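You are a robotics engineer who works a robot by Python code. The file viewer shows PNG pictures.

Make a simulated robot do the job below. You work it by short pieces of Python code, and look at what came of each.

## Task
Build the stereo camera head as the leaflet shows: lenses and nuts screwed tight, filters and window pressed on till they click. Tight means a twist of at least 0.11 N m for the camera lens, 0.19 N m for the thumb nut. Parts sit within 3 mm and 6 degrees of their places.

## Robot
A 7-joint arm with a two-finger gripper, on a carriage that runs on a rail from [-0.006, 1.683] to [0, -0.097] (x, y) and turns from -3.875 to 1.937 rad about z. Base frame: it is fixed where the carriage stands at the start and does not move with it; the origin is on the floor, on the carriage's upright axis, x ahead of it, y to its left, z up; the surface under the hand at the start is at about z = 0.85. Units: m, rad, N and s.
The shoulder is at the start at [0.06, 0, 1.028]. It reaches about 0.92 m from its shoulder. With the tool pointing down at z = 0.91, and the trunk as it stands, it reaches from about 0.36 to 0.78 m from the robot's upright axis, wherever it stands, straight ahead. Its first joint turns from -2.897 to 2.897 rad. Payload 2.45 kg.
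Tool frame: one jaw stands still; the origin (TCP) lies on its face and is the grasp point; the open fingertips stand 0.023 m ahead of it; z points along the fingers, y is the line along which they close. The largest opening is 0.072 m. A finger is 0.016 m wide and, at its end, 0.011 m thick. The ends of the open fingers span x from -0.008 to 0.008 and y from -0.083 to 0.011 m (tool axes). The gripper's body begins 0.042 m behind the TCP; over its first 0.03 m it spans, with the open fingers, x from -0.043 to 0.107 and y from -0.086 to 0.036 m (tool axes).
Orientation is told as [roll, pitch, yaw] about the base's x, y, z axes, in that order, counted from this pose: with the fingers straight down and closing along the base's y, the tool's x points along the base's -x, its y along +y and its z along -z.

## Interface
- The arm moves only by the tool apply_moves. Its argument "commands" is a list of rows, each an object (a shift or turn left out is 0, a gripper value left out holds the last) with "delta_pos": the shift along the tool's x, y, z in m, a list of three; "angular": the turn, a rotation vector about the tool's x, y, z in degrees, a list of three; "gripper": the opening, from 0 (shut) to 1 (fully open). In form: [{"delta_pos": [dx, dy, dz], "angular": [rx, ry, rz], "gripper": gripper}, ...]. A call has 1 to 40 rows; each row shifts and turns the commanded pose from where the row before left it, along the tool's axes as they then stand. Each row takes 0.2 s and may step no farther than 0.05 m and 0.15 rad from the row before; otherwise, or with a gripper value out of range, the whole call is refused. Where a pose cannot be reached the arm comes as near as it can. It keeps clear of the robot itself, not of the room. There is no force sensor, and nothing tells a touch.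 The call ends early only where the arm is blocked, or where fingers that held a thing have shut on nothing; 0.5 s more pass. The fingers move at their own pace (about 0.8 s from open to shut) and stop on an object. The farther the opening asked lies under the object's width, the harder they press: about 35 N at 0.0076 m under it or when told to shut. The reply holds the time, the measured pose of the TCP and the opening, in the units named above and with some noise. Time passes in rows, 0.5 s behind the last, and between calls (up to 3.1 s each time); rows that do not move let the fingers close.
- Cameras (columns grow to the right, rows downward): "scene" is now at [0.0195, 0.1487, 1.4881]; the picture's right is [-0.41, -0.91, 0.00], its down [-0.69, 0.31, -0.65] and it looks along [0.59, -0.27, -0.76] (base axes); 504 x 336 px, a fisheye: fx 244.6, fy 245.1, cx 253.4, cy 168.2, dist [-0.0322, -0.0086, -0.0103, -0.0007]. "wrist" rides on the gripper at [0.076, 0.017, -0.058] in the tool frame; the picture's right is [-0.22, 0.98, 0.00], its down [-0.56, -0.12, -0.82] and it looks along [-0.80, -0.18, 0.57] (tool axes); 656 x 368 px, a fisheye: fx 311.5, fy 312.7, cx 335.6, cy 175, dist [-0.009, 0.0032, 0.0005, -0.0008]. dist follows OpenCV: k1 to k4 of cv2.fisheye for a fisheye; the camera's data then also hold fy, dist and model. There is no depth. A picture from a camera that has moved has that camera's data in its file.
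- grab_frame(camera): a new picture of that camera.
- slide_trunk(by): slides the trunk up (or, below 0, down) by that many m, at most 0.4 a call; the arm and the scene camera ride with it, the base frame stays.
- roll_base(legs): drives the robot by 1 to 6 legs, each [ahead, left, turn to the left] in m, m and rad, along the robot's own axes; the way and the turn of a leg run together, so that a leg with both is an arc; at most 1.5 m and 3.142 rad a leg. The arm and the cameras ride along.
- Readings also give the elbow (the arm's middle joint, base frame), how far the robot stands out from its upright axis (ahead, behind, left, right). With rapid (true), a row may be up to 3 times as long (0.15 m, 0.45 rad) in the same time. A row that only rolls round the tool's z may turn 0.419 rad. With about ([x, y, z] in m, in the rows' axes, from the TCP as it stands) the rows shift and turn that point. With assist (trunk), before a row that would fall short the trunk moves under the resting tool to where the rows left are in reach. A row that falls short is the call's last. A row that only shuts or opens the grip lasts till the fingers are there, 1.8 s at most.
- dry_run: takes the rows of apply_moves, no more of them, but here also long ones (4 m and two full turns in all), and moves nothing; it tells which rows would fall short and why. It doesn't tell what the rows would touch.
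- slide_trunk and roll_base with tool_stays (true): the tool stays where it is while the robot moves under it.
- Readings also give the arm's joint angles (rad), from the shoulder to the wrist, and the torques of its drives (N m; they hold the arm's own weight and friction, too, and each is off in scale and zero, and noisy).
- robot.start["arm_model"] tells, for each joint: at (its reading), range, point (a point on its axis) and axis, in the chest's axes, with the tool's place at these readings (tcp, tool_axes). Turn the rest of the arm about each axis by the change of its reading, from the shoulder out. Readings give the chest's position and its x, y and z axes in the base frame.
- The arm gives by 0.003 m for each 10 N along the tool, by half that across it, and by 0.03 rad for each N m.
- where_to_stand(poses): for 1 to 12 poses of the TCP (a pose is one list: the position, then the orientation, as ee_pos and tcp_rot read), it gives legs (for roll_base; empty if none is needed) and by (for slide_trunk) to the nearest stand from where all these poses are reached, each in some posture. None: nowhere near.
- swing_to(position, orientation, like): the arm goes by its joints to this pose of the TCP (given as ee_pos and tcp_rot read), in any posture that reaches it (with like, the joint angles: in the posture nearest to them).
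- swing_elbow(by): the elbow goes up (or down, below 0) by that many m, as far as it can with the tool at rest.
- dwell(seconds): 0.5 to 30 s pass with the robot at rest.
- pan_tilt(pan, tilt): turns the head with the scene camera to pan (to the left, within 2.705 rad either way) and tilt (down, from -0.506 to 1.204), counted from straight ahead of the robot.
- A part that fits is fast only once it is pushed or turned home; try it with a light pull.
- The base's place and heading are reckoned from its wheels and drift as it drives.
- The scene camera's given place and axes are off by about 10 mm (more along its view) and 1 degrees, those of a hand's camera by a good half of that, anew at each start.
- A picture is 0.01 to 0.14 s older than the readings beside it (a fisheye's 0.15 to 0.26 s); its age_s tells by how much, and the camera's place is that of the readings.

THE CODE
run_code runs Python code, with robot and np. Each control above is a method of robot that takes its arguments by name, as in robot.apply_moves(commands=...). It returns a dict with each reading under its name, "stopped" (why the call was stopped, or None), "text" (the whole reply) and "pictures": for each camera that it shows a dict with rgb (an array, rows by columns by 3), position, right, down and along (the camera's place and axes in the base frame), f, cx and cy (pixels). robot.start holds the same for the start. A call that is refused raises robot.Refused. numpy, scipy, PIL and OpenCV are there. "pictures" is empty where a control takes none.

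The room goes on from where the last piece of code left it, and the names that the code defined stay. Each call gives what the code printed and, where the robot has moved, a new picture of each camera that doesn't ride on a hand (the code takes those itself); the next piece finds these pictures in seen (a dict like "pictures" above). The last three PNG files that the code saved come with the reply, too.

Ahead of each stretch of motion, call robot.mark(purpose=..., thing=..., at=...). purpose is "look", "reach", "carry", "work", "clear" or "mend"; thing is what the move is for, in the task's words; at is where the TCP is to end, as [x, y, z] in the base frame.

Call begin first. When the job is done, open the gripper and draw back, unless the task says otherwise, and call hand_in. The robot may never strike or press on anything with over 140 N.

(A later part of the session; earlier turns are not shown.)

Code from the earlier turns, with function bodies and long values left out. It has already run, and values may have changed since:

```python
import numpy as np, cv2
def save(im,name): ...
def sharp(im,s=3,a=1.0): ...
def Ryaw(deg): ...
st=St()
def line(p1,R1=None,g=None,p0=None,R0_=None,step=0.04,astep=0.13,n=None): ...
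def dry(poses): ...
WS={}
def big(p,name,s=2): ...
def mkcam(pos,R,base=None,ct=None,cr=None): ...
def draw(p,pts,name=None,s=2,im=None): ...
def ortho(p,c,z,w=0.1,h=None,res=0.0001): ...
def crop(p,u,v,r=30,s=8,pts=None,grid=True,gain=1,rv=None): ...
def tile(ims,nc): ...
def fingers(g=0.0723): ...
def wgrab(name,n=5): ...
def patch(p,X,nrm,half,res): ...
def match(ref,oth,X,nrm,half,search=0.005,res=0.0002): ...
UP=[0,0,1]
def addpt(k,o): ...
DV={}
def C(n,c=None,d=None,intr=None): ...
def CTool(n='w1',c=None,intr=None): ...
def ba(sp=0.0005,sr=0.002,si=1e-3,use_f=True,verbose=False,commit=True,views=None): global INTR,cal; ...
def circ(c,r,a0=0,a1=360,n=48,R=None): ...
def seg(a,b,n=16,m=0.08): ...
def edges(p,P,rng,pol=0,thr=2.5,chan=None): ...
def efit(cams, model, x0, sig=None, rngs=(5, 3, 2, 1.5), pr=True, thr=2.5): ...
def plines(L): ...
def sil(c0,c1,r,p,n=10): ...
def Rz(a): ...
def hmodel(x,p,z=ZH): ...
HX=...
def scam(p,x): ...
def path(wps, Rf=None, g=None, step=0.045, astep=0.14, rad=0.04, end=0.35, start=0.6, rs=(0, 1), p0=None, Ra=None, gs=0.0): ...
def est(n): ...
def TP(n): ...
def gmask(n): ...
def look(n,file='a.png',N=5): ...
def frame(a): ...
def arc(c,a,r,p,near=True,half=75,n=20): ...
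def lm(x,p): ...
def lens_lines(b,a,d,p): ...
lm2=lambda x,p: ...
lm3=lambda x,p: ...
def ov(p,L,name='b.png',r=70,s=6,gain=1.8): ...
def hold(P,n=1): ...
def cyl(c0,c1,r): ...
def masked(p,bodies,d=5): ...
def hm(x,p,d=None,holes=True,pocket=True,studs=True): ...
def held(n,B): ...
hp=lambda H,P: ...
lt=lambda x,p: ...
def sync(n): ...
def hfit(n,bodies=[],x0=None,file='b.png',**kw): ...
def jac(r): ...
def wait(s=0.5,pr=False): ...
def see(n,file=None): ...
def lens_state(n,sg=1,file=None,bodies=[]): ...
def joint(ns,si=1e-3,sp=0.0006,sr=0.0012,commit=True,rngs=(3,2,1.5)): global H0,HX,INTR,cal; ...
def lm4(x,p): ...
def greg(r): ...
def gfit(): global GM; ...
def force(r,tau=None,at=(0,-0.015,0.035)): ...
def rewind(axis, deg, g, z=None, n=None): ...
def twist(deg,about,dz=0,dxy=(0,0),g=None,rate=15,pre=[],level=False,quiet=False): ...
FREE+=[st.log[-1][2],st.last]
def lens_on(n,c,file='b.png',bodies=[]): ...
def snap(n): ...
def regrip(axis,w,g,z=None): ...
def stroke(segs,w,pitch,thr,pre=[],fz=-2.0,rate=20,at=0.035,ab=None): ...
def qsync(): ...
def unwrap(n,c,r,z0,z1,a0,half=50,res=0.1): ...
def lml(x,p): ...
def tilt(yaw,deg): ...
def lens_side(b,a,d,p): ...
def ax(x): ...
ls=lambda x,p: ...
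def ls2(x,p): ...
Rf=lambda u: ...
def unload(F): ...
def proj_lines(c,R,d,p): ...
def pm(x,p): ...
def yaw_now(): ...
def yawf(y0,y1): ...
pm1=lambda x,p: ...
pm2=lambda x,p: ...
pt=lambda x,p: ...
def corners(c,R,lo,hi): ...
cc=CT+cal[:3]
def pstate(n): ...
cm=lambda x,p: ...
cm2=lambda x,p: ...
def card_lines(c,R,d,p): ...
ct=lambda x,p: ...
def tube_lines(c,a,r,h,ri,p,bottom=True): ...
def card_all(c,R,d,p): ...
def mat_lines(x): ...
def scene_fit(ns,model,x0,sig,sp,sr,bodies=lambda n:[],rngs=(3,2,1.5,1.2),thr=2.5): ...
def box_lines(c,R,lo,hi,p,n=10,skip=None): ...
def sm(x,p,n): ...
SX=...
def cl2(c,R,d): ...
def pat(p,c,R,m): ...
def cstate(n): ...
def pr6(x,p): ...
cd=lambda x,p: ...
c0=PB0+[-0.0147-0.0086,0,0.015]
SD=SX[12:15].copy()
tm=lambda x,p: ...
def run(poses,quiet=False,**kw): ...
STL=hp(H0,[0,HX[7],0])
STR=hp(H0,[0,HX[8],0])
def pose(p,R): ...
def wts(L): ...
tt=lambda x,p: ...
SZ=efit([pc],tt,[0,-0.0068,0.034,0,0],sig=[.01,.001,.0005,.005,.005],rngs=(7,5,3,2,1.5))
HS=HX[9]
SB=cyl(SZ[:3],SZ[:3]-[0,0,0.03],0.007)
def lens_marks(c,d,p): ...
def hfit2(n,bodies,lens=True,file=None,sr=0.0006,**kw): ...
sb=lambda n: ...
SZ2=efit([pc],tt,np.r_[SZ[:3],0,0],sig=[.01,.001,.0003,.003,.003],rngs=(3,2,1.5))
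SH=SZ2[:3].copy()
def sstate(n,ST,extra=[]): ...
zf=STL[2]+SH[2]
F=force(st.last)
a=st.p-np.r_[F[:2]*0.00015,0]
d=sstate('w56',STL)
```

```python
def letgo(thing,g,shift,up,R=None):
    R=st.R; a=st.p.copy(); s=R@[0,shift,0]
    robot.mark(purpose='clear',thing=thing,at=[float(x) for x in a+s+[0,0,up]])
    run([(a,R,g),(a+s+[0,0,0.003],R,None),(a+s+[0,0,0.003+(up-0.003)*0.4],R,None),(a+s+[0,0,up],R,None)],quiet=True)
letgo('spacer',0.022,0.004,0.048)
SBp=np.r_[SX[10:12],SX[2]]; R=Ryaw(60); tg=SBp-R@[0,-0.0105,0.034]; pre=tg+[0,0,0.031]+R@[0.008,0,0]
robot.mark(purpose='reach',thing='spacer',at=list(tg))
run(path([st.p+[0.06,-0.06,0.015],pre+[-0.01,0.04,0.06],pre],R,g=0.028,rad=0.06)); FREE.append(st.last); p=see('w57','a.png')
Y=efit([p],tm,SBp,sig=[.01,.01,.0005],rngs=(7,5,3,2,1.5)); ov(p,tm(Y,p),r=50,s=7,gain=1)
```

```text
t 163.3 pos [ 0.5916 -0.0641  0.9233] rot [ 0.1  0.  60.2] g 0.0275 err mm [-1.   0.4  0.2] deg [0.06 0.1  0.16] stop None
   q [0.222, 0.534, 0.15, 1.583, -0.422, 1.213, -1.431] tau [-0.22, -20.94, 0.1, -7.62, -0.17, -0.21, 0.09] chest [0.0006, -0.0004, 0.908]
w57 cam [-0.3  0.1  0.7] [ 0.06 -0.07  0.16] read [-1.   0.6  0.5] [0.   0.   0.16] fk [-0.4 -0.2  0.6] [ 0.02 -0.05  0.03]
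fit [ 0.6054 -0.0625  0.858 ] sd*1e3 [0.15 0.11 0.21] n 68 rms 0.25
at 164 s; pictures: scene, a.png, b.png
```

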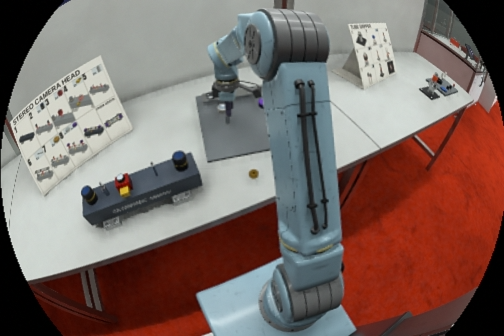

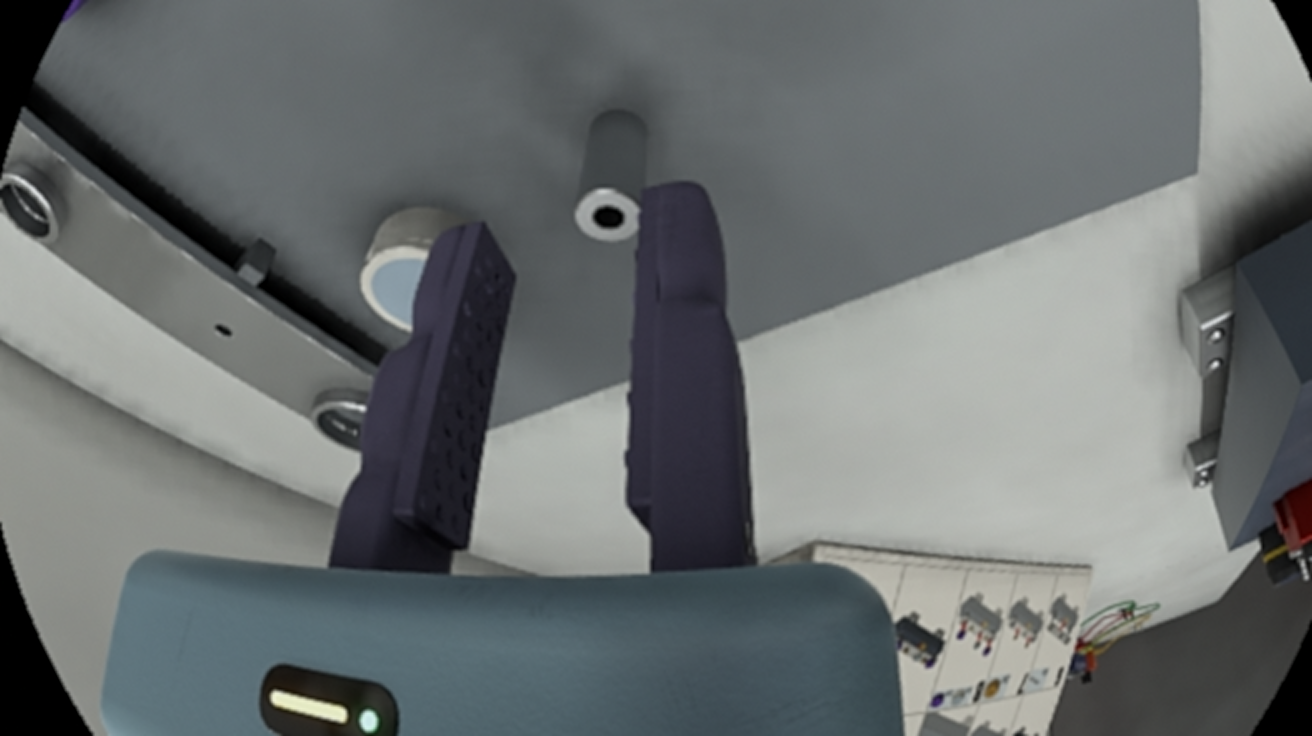

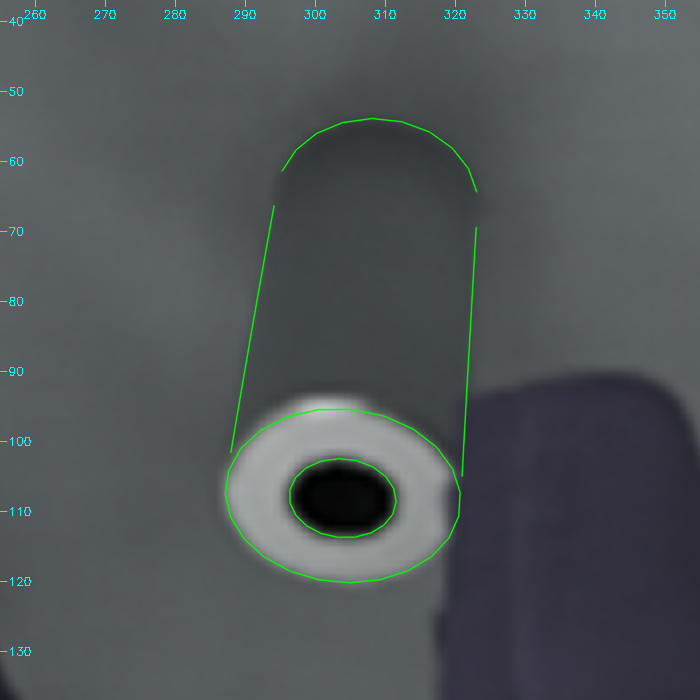

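```python
sync('w57'); tg=Y-R@[0,-0.0100,0.034]
run(path([tg+[0,0,0.024],tg],R,step=0.018,rad=0.005)); FREE.append(st.last); p=see('w58','a.png'); FREE.append(st.last); gfit()
Y=efit([p],tm,Y,sig=[.01,.01,.0005],rngs=(7,5,3,2,1.5)); ov(p,tm(Y,p),r=50,s=7,gain=1)
tp,tR=TP('w58'); print(tR.T@(Y-tp))
```

```text
t 164.8 pos [ 0.5965 -0.0586  0.8919] rot [ 0.   0.  59.6] g 0.0275 err mm [-0.2 -1.1 -0.1] deg [ 0.    0.   -0.36] stop None
   q [0.206, 0.576, 0.147, 1.613, -0.403, 1.126, -1.374] tau [0.42, -21.88, 0.1, -7.99, -0.03, -0.18, 0.01] chest [0.0008, -0.0004, 0.9079]
w58 cam [ 0.2 -0.  -0.6] [ 0.06 -0.03 -0.43] read [-0.3 -1.1  0.2] [ 0.    0.   -0.36] fk [-0.5 -0.4 -0.7] [ 0.02  0.07 -0.32]
[ 1.7239  2.2252  0.5045  0.9167  0.077   0.2959  0.005   0.1917 -0.5724
 -0.3088 -0.0062 -0.0308  0.0564] [0.2979 0.3979 0.2336 0.2894 0.0612 0.0613 0.0496]
fit [ 0.6059 -0.0625  0.8575] sd*1e3 [0.12 0.08 0.12] n 63 rms 0.32
[-0.0007 -0.0102  0.0342]
at 165 s; pictures: scene, a.png, b.png
```

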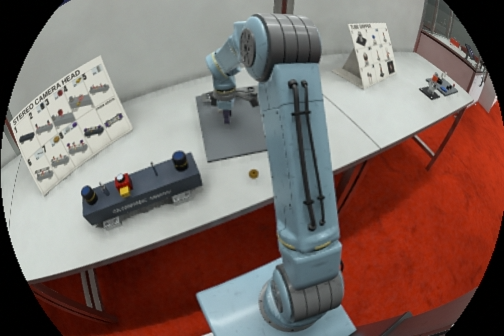

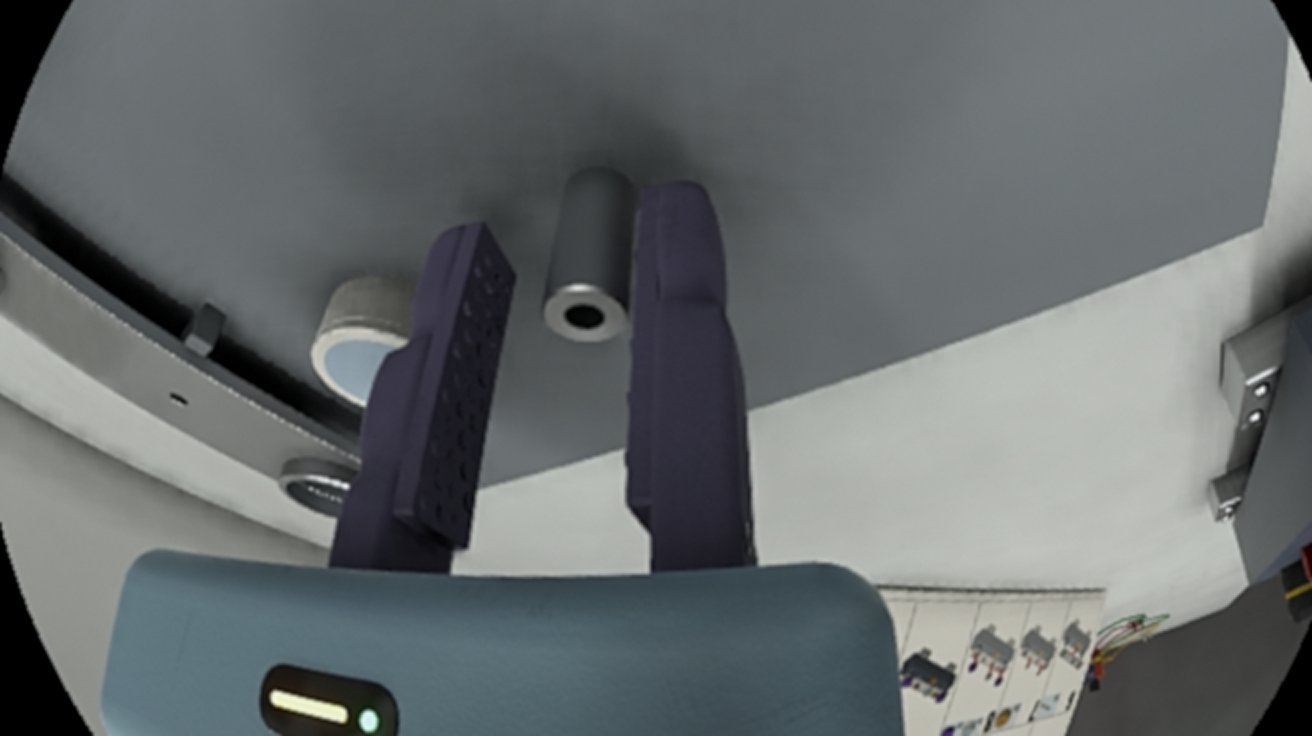

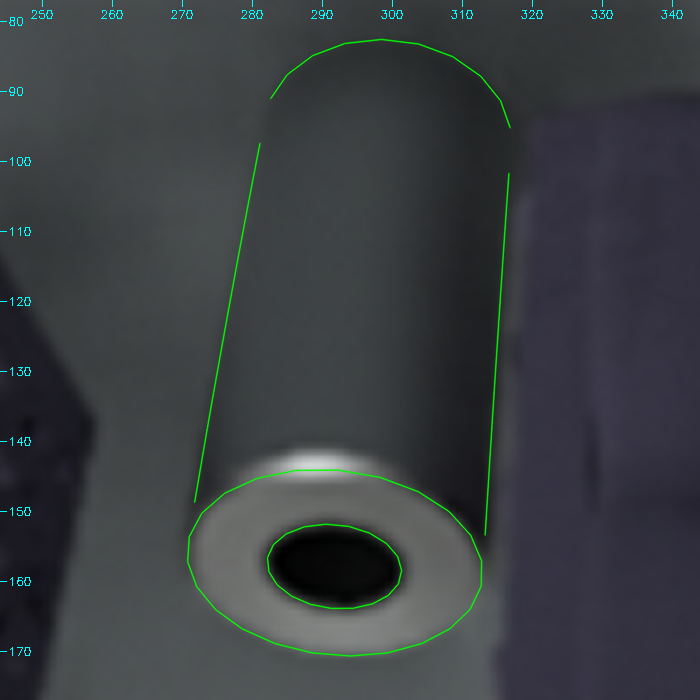

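```python
t=st.p+st.R@[0,-0.0032,0]
run([(t,st.R,0.02),(t,st.R,0.0)]); assert 0.011<st.last['grip_width']<0.015
qsync(); ti=STR+[0,0,HS+0.008]-R@SH
P=path([st.p+[0,0,0.07],[0.51,0.07,1.03],np.r_[ti[:2],1.035],ti],R,rad=0.05); assert 'every row' in dry(P)['text']
robot.mark(purpose='carry',thing='spacer',at=list(STR-R@SH))
run(P); FREE.append(st.last); SPL=cyl(STL,STL+[0,0,0.03],0.0075); d=sstate('w59',STR,[SPL]); big(WS['w59'],'b.png')
pc=CTool('w59'); SZ2=efit([pc],tt,np.r_[SZ[:3],0,0],sig=[.01,.001,.0005,.003,.003],rngs=(5,3,2,1.5))
SH=cc+(SZ2[:3]-cc)*0.994; d=STR+[0,0,HS]-held('w59',SH); print(SH,d*1000)
```

```text
t 166.0 pos [ 0.5974 -0.0611  0.8927] rot [ 0.   0.  59.6] g 0.0126 err mm [-2.1 -2.   0.7] deg [ 0.    0.   -0.36] stop None
   q [0.209, 0.581, 0.147, 1.602, -0.407, 1.133, -1.379] tau [-0.2, -21.71, 0.48, -7.95, -0.11, -0.03, 0.07] chest [0.0007, -0.0004, 0.908]
every row is in reach
t 168.8 pos [0.4255 0.1912 1.0079] rot [-0.1 -0.1 60.2] g 0.0126 err mm [ 1.5  0.8 -1.6] deg [-0.01 -0.13  0.16] stop None
   q [-0.201, 0.175, 0.326, 1.871, -0.429, 1.302, -0.862] tau [0.44, -13.25, 0.34, -8.67, -0.2, 0.03, -0.05] chest [0.0008, -0.0004, 0.908]
w59 cam [ 1.3  0.9 -0.4] [-0.13 -0.2   0.1 ] read [ 1.7  0.6 -1.5] [-0.01 -0.13  0.16] fk [ 1.5  0.6 -1.1] [-0.09 -0.09  0.13]
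  snap [ 0.4 -1.   0.1] [ 0.1   0.04 -0.04]
stud-spacer [-1.9268  0.1538 -7.32  ] [-0.3  -0.18  0.6  -0.07]
fit [-0.0007 -0.0064  0.0344 -0.0024  0.0018] sd*1e3 [0.2  0.1  0.2  2.68 2.25] n 35 rms 0.29
[-0.0002 -0.0063  0.0339] [-1.4106  0.3029 -7.9446]
at 169 s; pictures: scene, a.png, b.png
```

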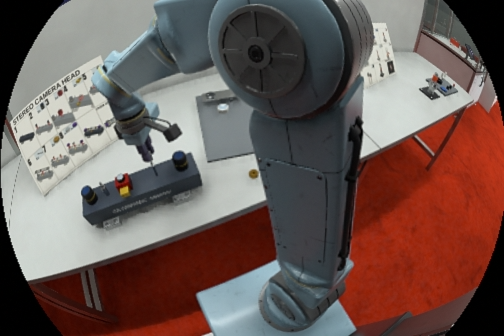

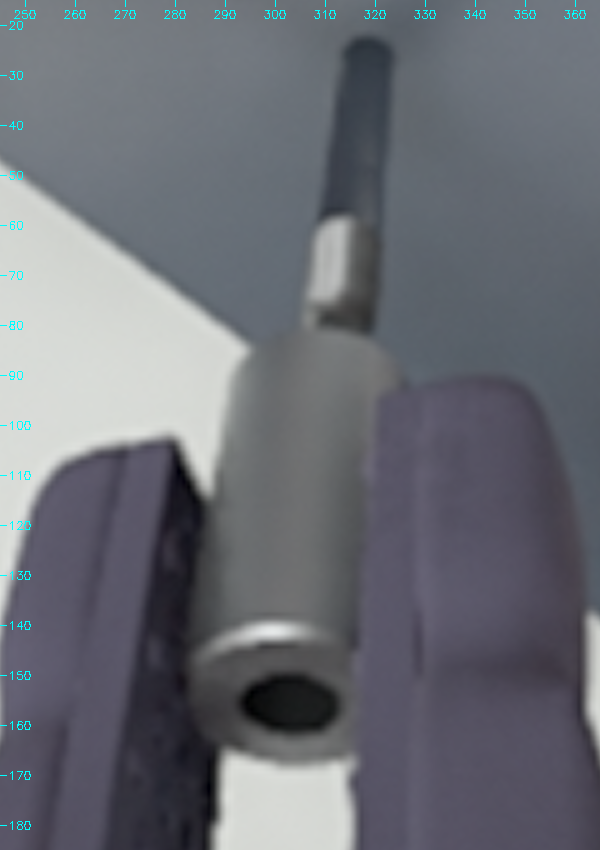

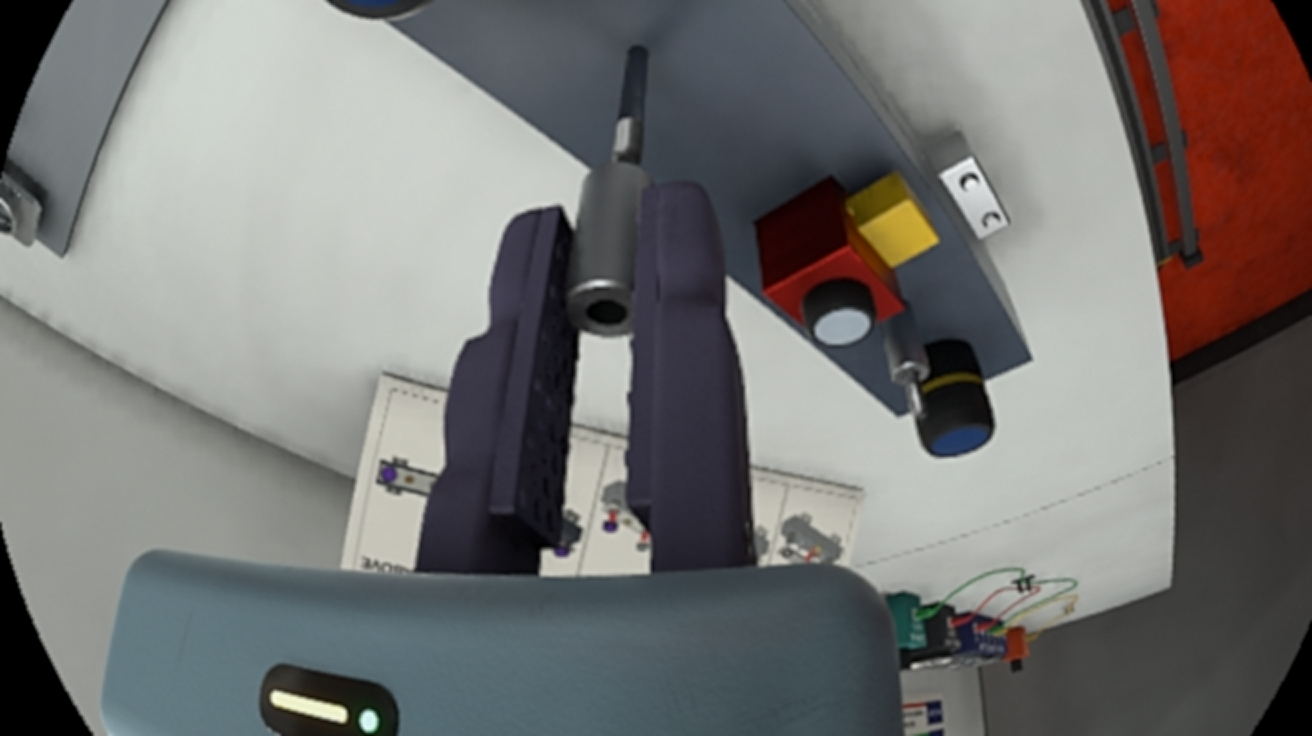

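```python
p=C('w59'); y=efit([p],cd,np.r_[c0,0,0,0],sig=[.003,.001,.001,.02,.03,.02],rngs=(4,3,2,1.5)); print('card rel mm',(y[:3]-c0)*1000,np.degrees(y[3:])); save(crop(p,428,118,r=50,s=9,gain=1.8),'b.png')
run([(st.p+np.r_[d[:2],d[2]+z],st.R,None) for z in (0.004,0.001,-0.001,-0.0025)]); d=sstate('w60',STR,[SPL])
```

```text
fit [ 0.4067  0.2736  0.9239  0.0301 -0.0927 -0.0354] sd*1e3 [0.1  0.37 0.35 5.17 6.59 4.34] n 107 rms 0.37
card rel mm [ 0.3039  0.3422 -0.6962] [ 1.7223 -5.3114 -2.0266]
t 170.3 pos [0.4234 0.1906 0.9972] rot [-0.3  0.  60.1] g 0.0126 err mm [-1.   0.1 -1.1] deg [-0.16 -0.12  0.02] stop None
   q [-0.202, 0.178, 0.326, 1.901, -0.417, 1.257, -0.84] tau [-0.5, -13.28, 0.34, -6.74, 0.05, 0.31, 0.14] chest [0.0008, -0.0004, 0.908]
w60 cam [-2.1  0.4 -0.6] [-0.22 -0.23  0.09] read [-1.   0.1 -1.2] [-0.16 -0.12  0.02] fk [-1.3  0.2 -0.6] [-0.16 -0.18  0.09]
  snap [ 0.7 -0.3  0.8] [ 0.1   0.03 -0.09]
stud-spacer [0.8248 0.1465 2.5328] [-2.28 -0.2  -0.73 -0.01]
at 171 s; pictures: scene, b.png, a.png
```

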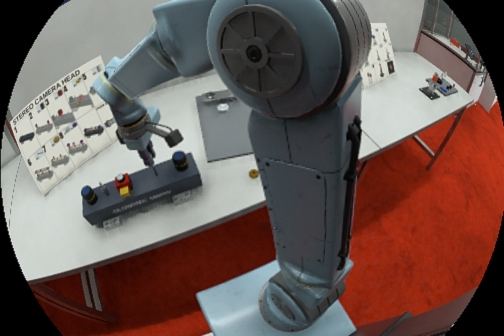

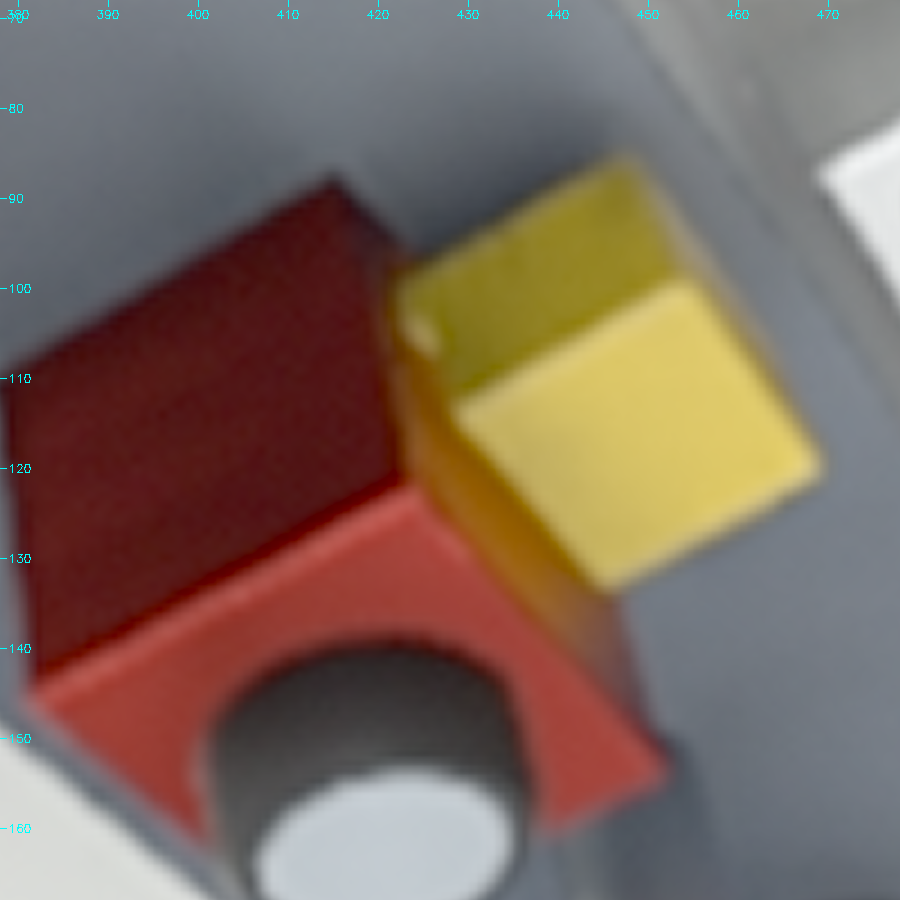

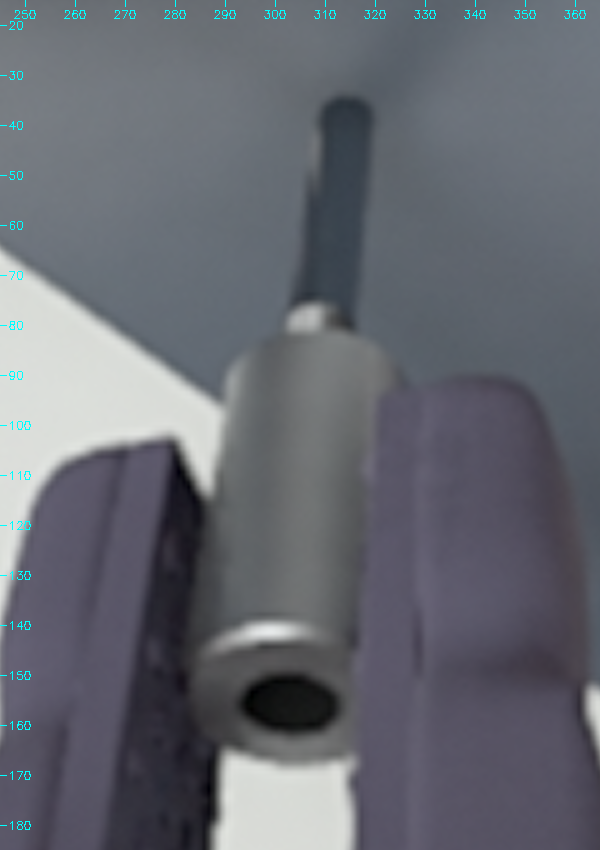

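```python
a=st.p+[0.0009,0,0]; zf=STR[2]+SH[2]+0.0003
run([(a-[0,0,z],st.R,None) for z in (0.003,0.007)]); F=force(st.last); print(F); assert np.abs(F[:3]).max()<9
a=st.p-np.r_[F[:2]*0.00015,0]
run(path([np.r_[a[:2],zf]],st.R,step=0.011)); d=sstate('w61',STR,[SPL])
y=efit([masked(C(n),[]) for n in ['w48','w59','w60','w61']],cd,np.r_[c0,0,-0.04,0],sig=[.003,.001,.001,.02,.05,.02],rngs=(4,3,2,1.5)); print('card rel mm',(y[:3]-c0)*1000,np.degrees(y[3:]))
save(np.vstack([sharp(ortho(C(n),[0.735,-0.18],0.875,0.36,0.12,0.0003),4,0.6) for n in ['w0','w1','w57']]),'b.png')
save(tile([crop(C('w23'),100,30,r=45,s=6,gain=1.3),crop(C('w57'),125,140,r=45,s=6,gain=1.5),crop(C('w40'),60,170,r=45,s=6,gain=1.3),crop(C('w58'),95,175,r=45,s=6,gain=1.5)],2),'c.png')
```

```text
t 171.4 pos [0.4244 0.1931 0.9915] rot [-0.2  0.2 60. ] g 0.0126 err mm [-0.   2.7  0.2] deg [-0.16  0.23 -0.01] stop None
   q [-0.206, 0.19, 0.326, 1.911, -0.415, 1.237, -0.827] tau [-0.05, -13.65, 0.45, -7.95, 0.16, -0.12, 0.07] chest [0.0008, -0.0004, 0.9079]
[-0.26  1.3  -0.03  0.04]
t 172.7 pos [0.4237 0.1902 0.9531] rot [-0.2  0.1 60. ] g 0.012 err mm [-0.8 -0.  -1.4] deg [-0.11  0.2  -0.01] stop None
   q [-0.213, 0.23, 0.323, 1.981, -0.391, 1.103, -0.764] tau [-1.21, -13.71, 0.95, -6.73, 0.37, 0.15, 0.1] chest [0.0008, -0.0005, 0.908]
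w61 cam [-0.5  0.4  1.2] [-0.07  0.05 -0.04] read [-0.8 -0.  -1.4] [-0.11  0.2  -0.01] fk [-0.6  1.4 -0.4] [ 0.02  0.11 -0.02]
  snap [ 0.6  0.4 -0.4] [0.17 0.02 0.03]
stud-spacer [-0.0985 -0.2923 46.55  ] [-2.21  1.58 -1.52  0.01]
fit [ 0.4058  0.2735  0.924   0.0277 -0.0335 -0.0047] sd*1e3 [0.03 0.03 0.03 2.23 2.54 1.87] n 377 rms 0.33
card rel mm [-0.6122  0.2574 -0.5914] [ 1.5845 -1.9178 -0.2702]
at 173 s; pictures: scene, a.png, b.png, c.png
```

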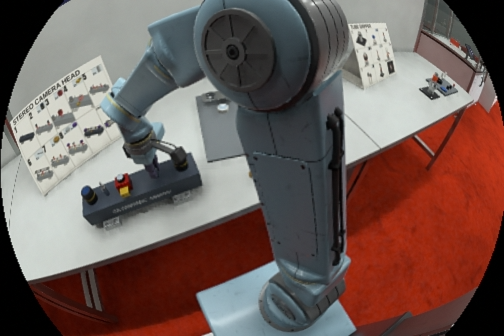

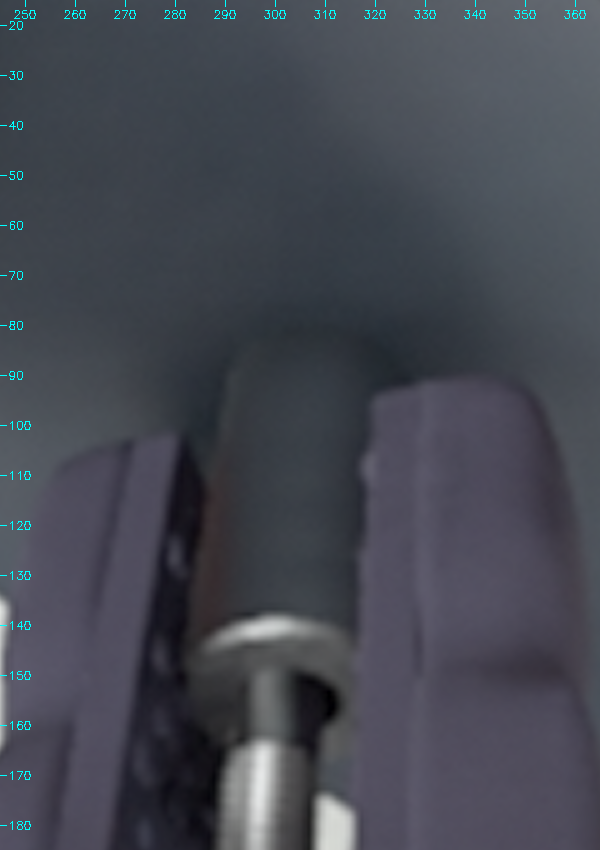

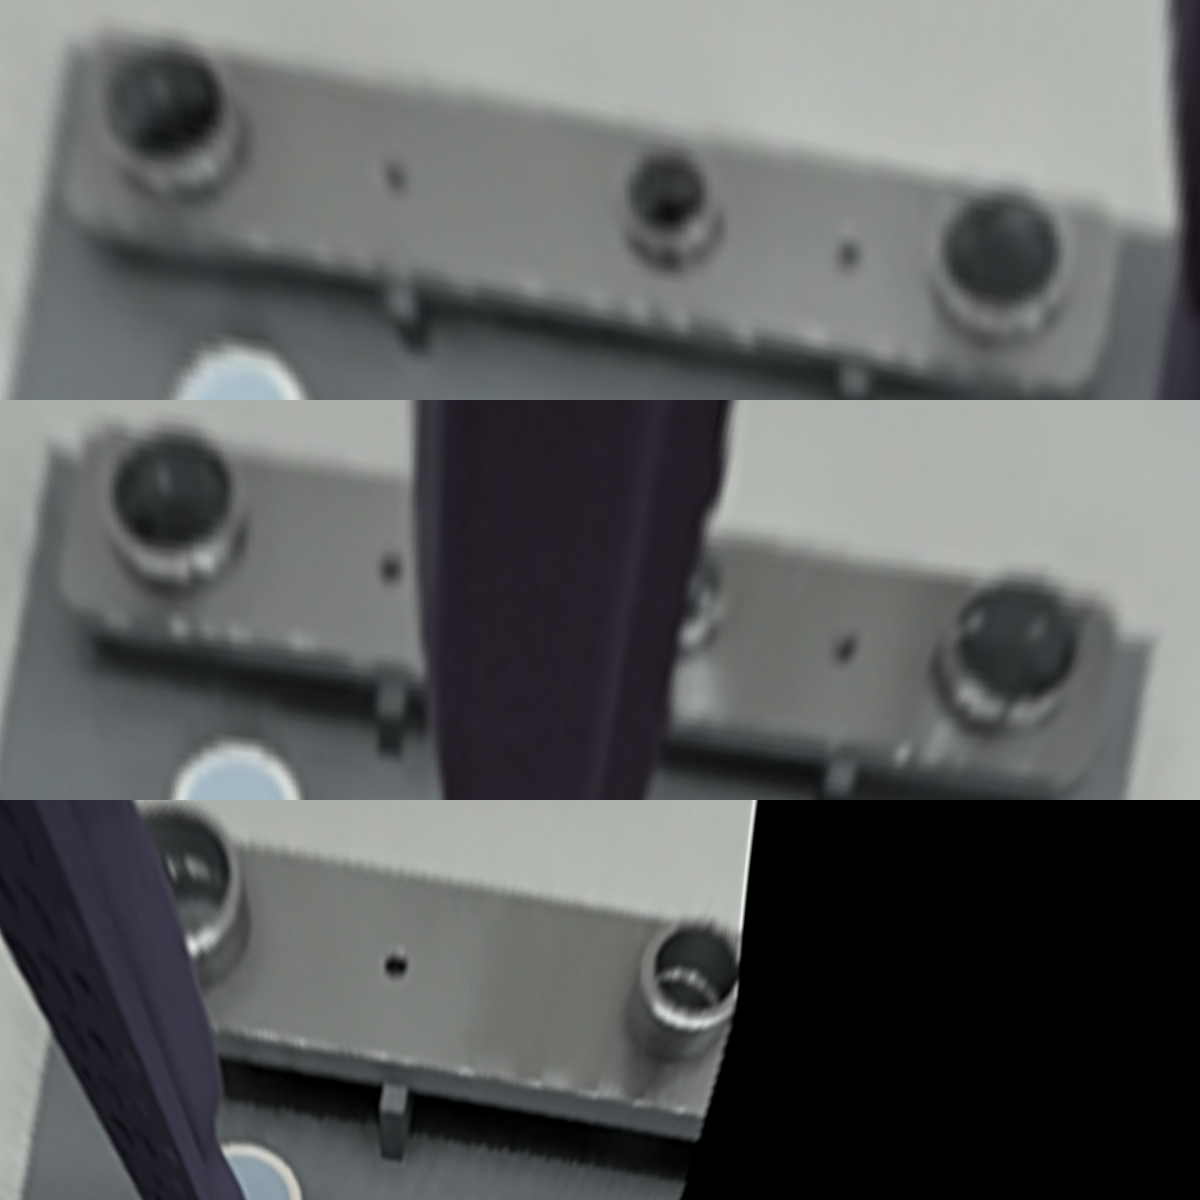

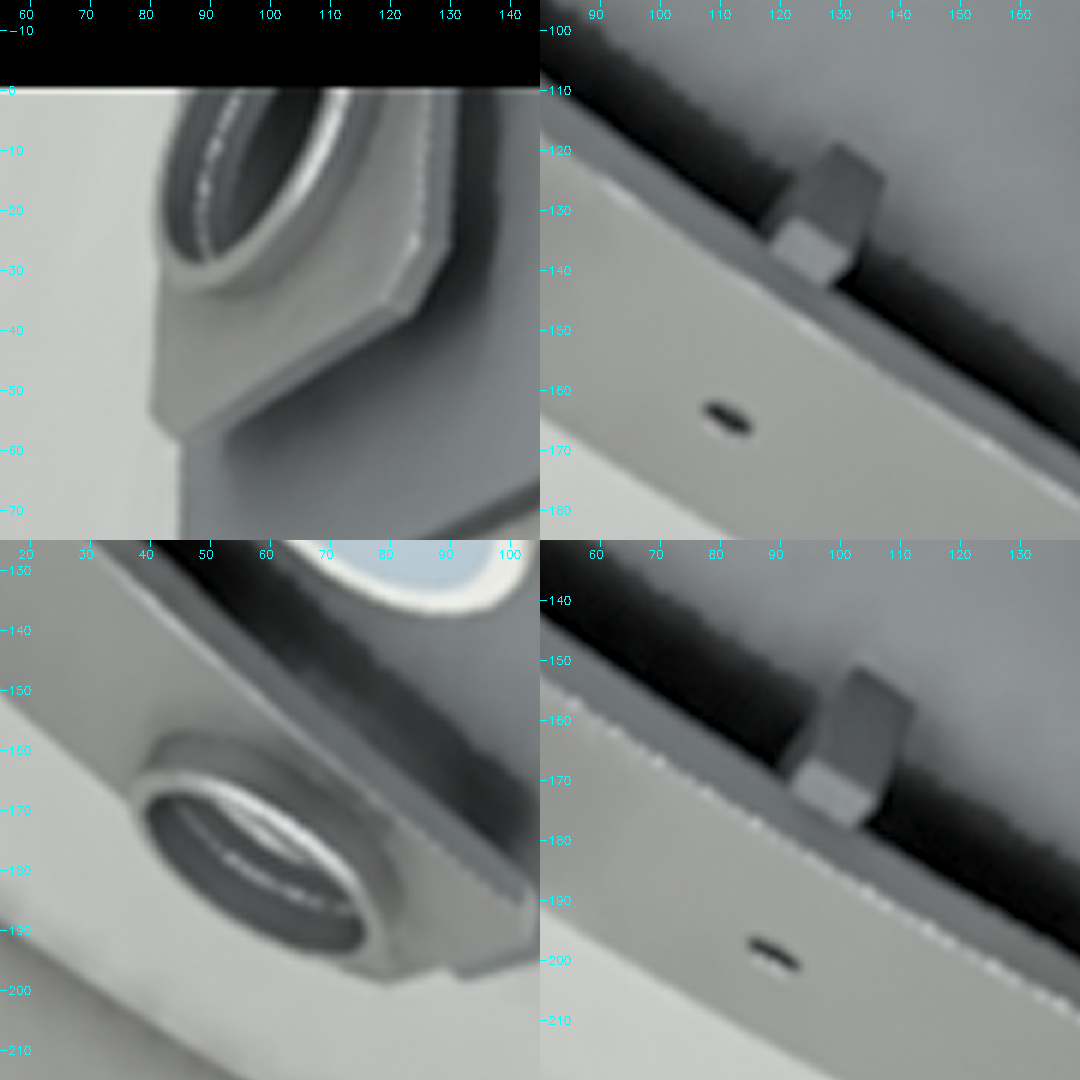

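```python
def plate_lines(c,R,d,p,rings=(1,1,1),side=True):
    # plate axes as the housing's; origin in the middle of the top face
    w,L,t,hr,ri,ro,ci,co,rh=d; T=lambda P:np.array(P,float)@R.T+c; b=HX[5]; up=R[:,2]
    s=p.setdefault('_s%d'%id(p),np.sign((R.T@(p['position']-c))[0]))
    M=[T(seg([-s*w,-L,0],[-s*w,L,0],60,.03)),T(seg([s*w,-L,-t],[s*w,L,-t],60,.03))]
    M+=[T(circ([0,HX[7],0],rh,n=16)),T(circ([0,HX[8],0],rh,n=16))]
    for on,(y,a,o) in zip(rings,[(b,ri,ro),(HX[11],ci,co),(-b,ri,ro)]):
        if on: M+=[T(circ([0,y,hr],a,n=40)),arc(T([0,y,0]),up,o,p,half=70,n=16)]
    return M
plm=lambda x,p:plate_lines(x[:3],Rz(x[3]),x[4:],p)
cams=[masked(C(n),[]) for n in ['w1','w57','w58','w40','w23','w49','w0']]
PL=efit(cams,plm,[0.7365,-0.178,0.875,np.radians(170.5),0.029,0.155,0.004,0.006,0.017,0.0195,0.0115,0.014,0.003],sig=[.01]*3+[.1]+[.002]*9,rngs=(4,3,2,1.5)); print(np.degrees(PL[3]))
save(np.vstack([draw(cams[0],{str(i):P for i,P in enumerate(plm(PL,cams[0]))},s=3)[450:650,600:1400],draw(cams[1],{str(i):P for i,P in enumerate(plm(PL,cams[1]))},s=3)[100:750,:800]]),'a.png')
yg=np.degrees(PL[3])-90; Rg=Ryaw(yg); tg=PL[:3]-Rg@[0,-0.0355,0.0145]; pre=tg+[0,0,0.03]+Rg@[0.015,0,0]; print(tg,pre)
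a=st.p+st.R@[0,0.004,0]+[0,0,0.048]
P=line(a,n=1)+path([a+[0.06,-0.05,0.015],pre+[-0.04,0.04,0.05],pre],Rg,p0=a,rad=0.06)+line(tg,Rg,p0=pre,R0_=Rg,n=1)+line(tg+[-0.01,0,0.05],Rg,p0=tg,R0_=Rg,n=1); dry(P)
```

```text
fit [ 0.7323 -0.177   0.8768  2.9664  0.0261  0.155   0.0064  0.0067  0.0175
  0.0109  0.0119  0.0042  0.0023] sd*1e3 [0.1  0.05 0.07 0.44 0.12 2.   0.11 0.06 0.06 0.12 0.08 0.14 0.09] n 1091 rms 0.39
169.96441963574088
[ 0.6974 -0.1709  0.8913] [ 0.6947 -0.1856  0.9213]
every row is in reach
at 173 s; pictures: scene, a.png
```

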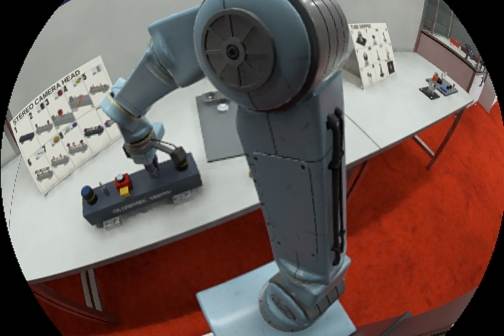

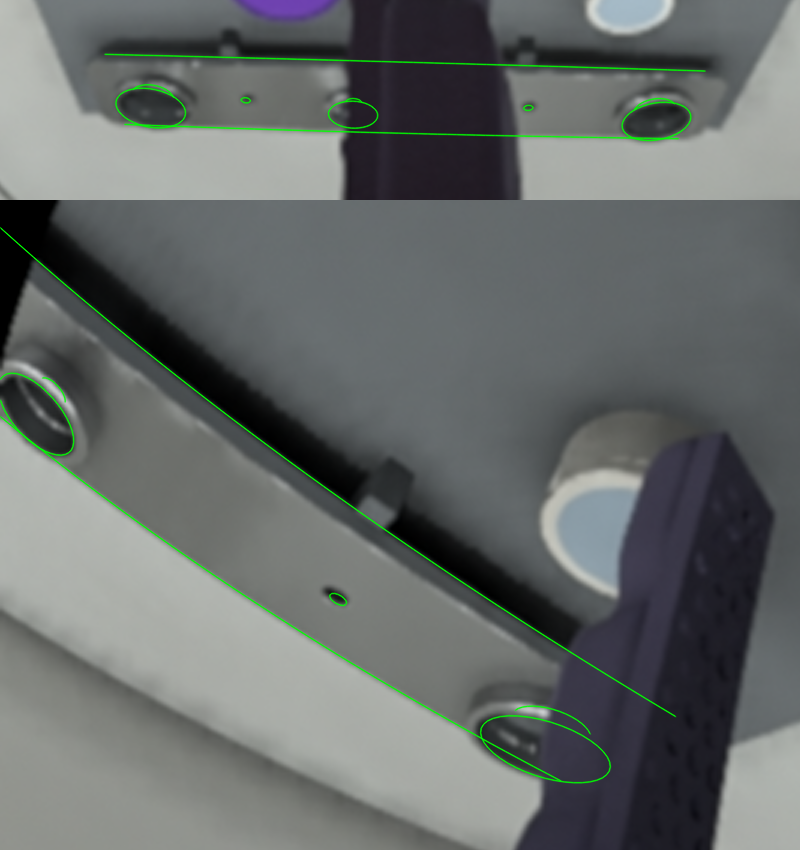

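```python
letgo('spacer',0.022,0.004,0.048)
Rg=Ryaw(80.3); tg=np.array([0.734,-0.177,0.875])-Rg@[0,-0.0355,0.0145]; pre=tg+[0,0,0.033]+Rg@[0.018,0,0]
robot.mark(purpose='reach',thing='front plate',at=list(tg))
run(path([st.p+[0.06,-0.05,0.015],pre+[-0.04,0.04,0.05],pre],Rg,g=0.072,rad=0.06)); FREE.append(st.last); p=see('w62','a.png')
save(sharp(ortho(p,[0.735,-0.14],0.875,0.28,0.11,0.0002),4,0.6),'b.png')
```

```text
t 177.8 pos [ 0.6919 -0.1876  0.9189] rot [ 0.2 -0.1 79.9] g 0.0718 err mm [-4.1  1.2 -3.6] deg [ 0.15  0.21 -0.37] stop None
   q [0.36, 0.88, 0.169, 0.927, -0.613, 1.611, -2.096] tau [0.56, -27.47, 1.06, -8.68, 0.06, -0.2, 0.12] chest [0.0006, -0.0004, 0.908]
w62 cam [-3.3  1.4 -0.7] [ 0.05  0.   -0.3 ] read [-4.   1.4 -3.4] [ 0.15  0.21 -0.37] fk [-3.3 -0.4 -2. ] [-0.04  0.14 -0.4 ]
at 178 s; pictures: scene, a.png, b.png
```

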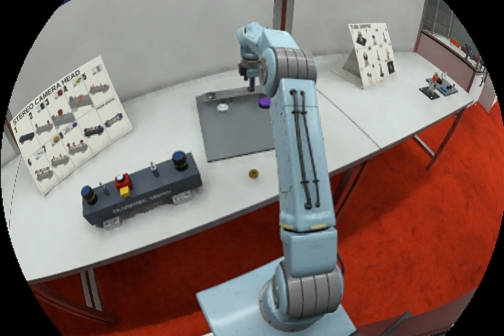

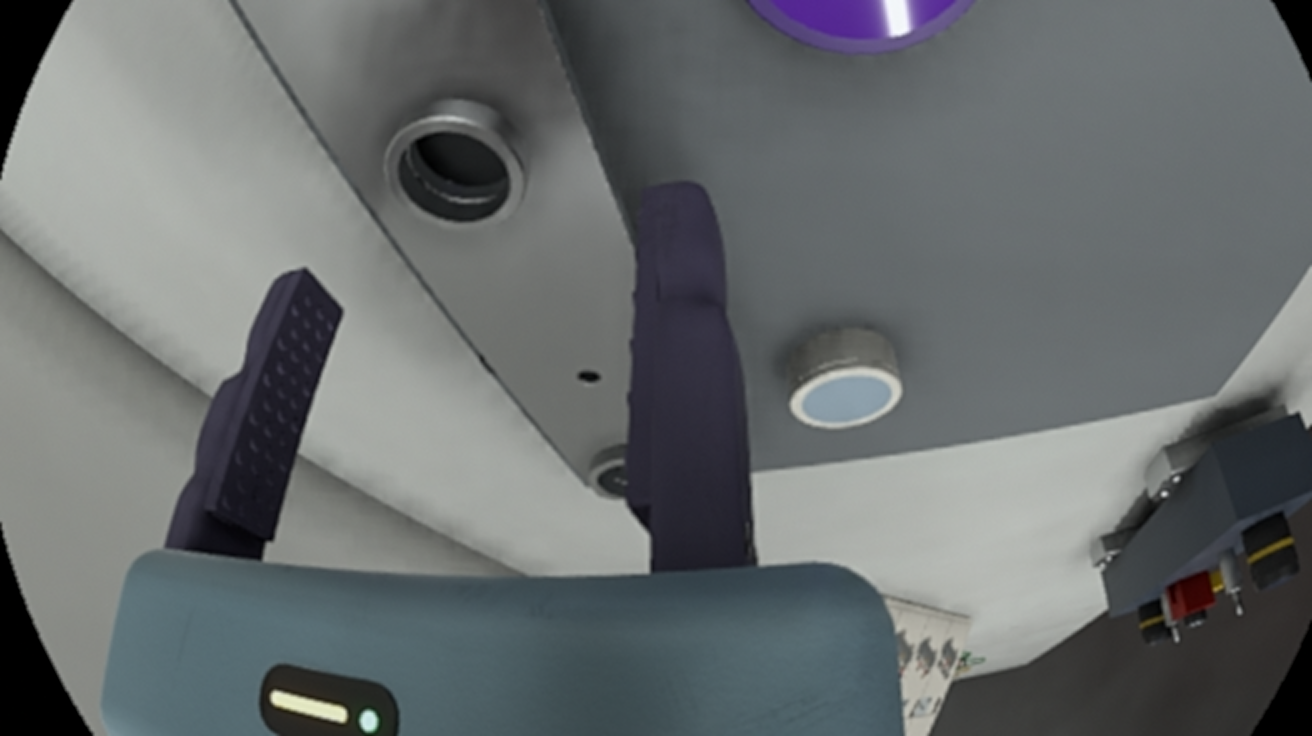

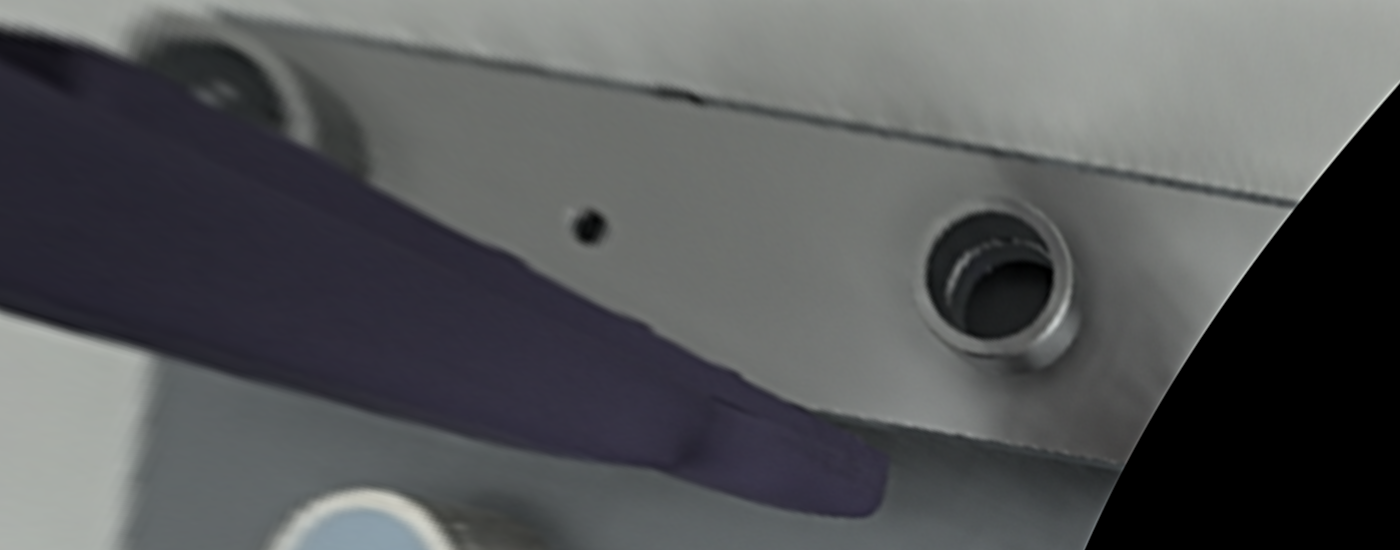

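```python
def plate_lines(c,R,d,p,near='bottom',rings=(1,1,1)):
    w,t,hr,ri,ci,co,rh,yc,y2=d; L=0.15; T=lambda P:np.array(P,float)@R.T+c; b=HX[5]; up=R[:,2]
    s=p.setdefault('_s%d'%id(p),np.sign((R.T@(p['position']-c))[0]))
    M=[T(seg([-s*w,-0.08,0],[-s*w,0.08,0],40,.0)),T(seg([s*w,-L,-t*(near=='bottom')],[s*w,L,-t*(near=='bottom')],70,.03))]
    M+=[T(circ([0,y2,0],rh,n=24))]
    M+=[T(circ([0,yc,hr],ci,n=48))]
    if rings[2]: M+=[T(circ([0,-b,hr],ri,n=40))]
    return M
def sm2(x,p,n):
    M=plate_lines(x[:3],Rz(x[3]),x[4:13],p,'top' if n>='w62' else 'bottom')+mat_lines(SX)
    if n not in('w57','w58'): M+=tube_lines([SX[15],SX[16],SX[2]],UP,SX[17],SX[18],0,p,False)
    if n<'w62': M+=tube_lines(SBp,UP,*SD,p)
    return M
ns=['w40','w41','w57','w58','w62']
PL,D=scene_fit(ns,sm2,[0.7340,-0.1775,0.875,np.radians(170),0.028,0.005,0.007,0.017,0.012,0.0145,0.0031,HX[11],HX[8]],[.01]*3+[.1]+[.002]*7+[.0003,1e-5],[.0002]*2+[.0007]*3,[.001]*5,rngs=(4,3,2,1.5,1.2)); print(np.degrees(PL[3]))
for n in ns[2:]: DV[n]=D[n]
for n,f in (('w62','a.png'),('w57','b.png')): p=C(n); save(draw(p,{str(i):P for i,P in enumerate(plines(sm2(PL,p,n)))},s=3)[:800,:1400],f)
tp,tR=TP('w62'); print(tR.T@(PL[:3]-tp))
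```

```text
[ 0.7344 -0.1783  0.8752  2.9661  0.028   0.005   0.0073  0.0179  0.0119
  0.0145  0.003   0.0248 -0.0603] 
sd [0.21 0.09 0.12 0.99 0.08 0.07 0.06 0.08 0.05 2.   0.06 0.17 0.01]
   w40 [ 0.56 -0.1   0.07] [-0.05 -0.02 -0.03] med 0.2 213
   w41 [ 1.02 -0.25 -0.36] [-0.01  0.   -0.09] med 0.21 197
   w57 [ 0.48 -0.23 -0.11] [-0.03  0.03 -0.03] med 0.1 235
   w58 [-0.16 -0.28  0.58] [-0.05 -0.03  0.  ] med 0.19 185
   w62 [ 0.66 -0.62 -0.05] [ 0.02  0.03 -0.06] med 0.11 215
169.9431947904462
[-0.0168 -0.0391  0.0454]
at 178 s; pictures: a.png, b.png
```

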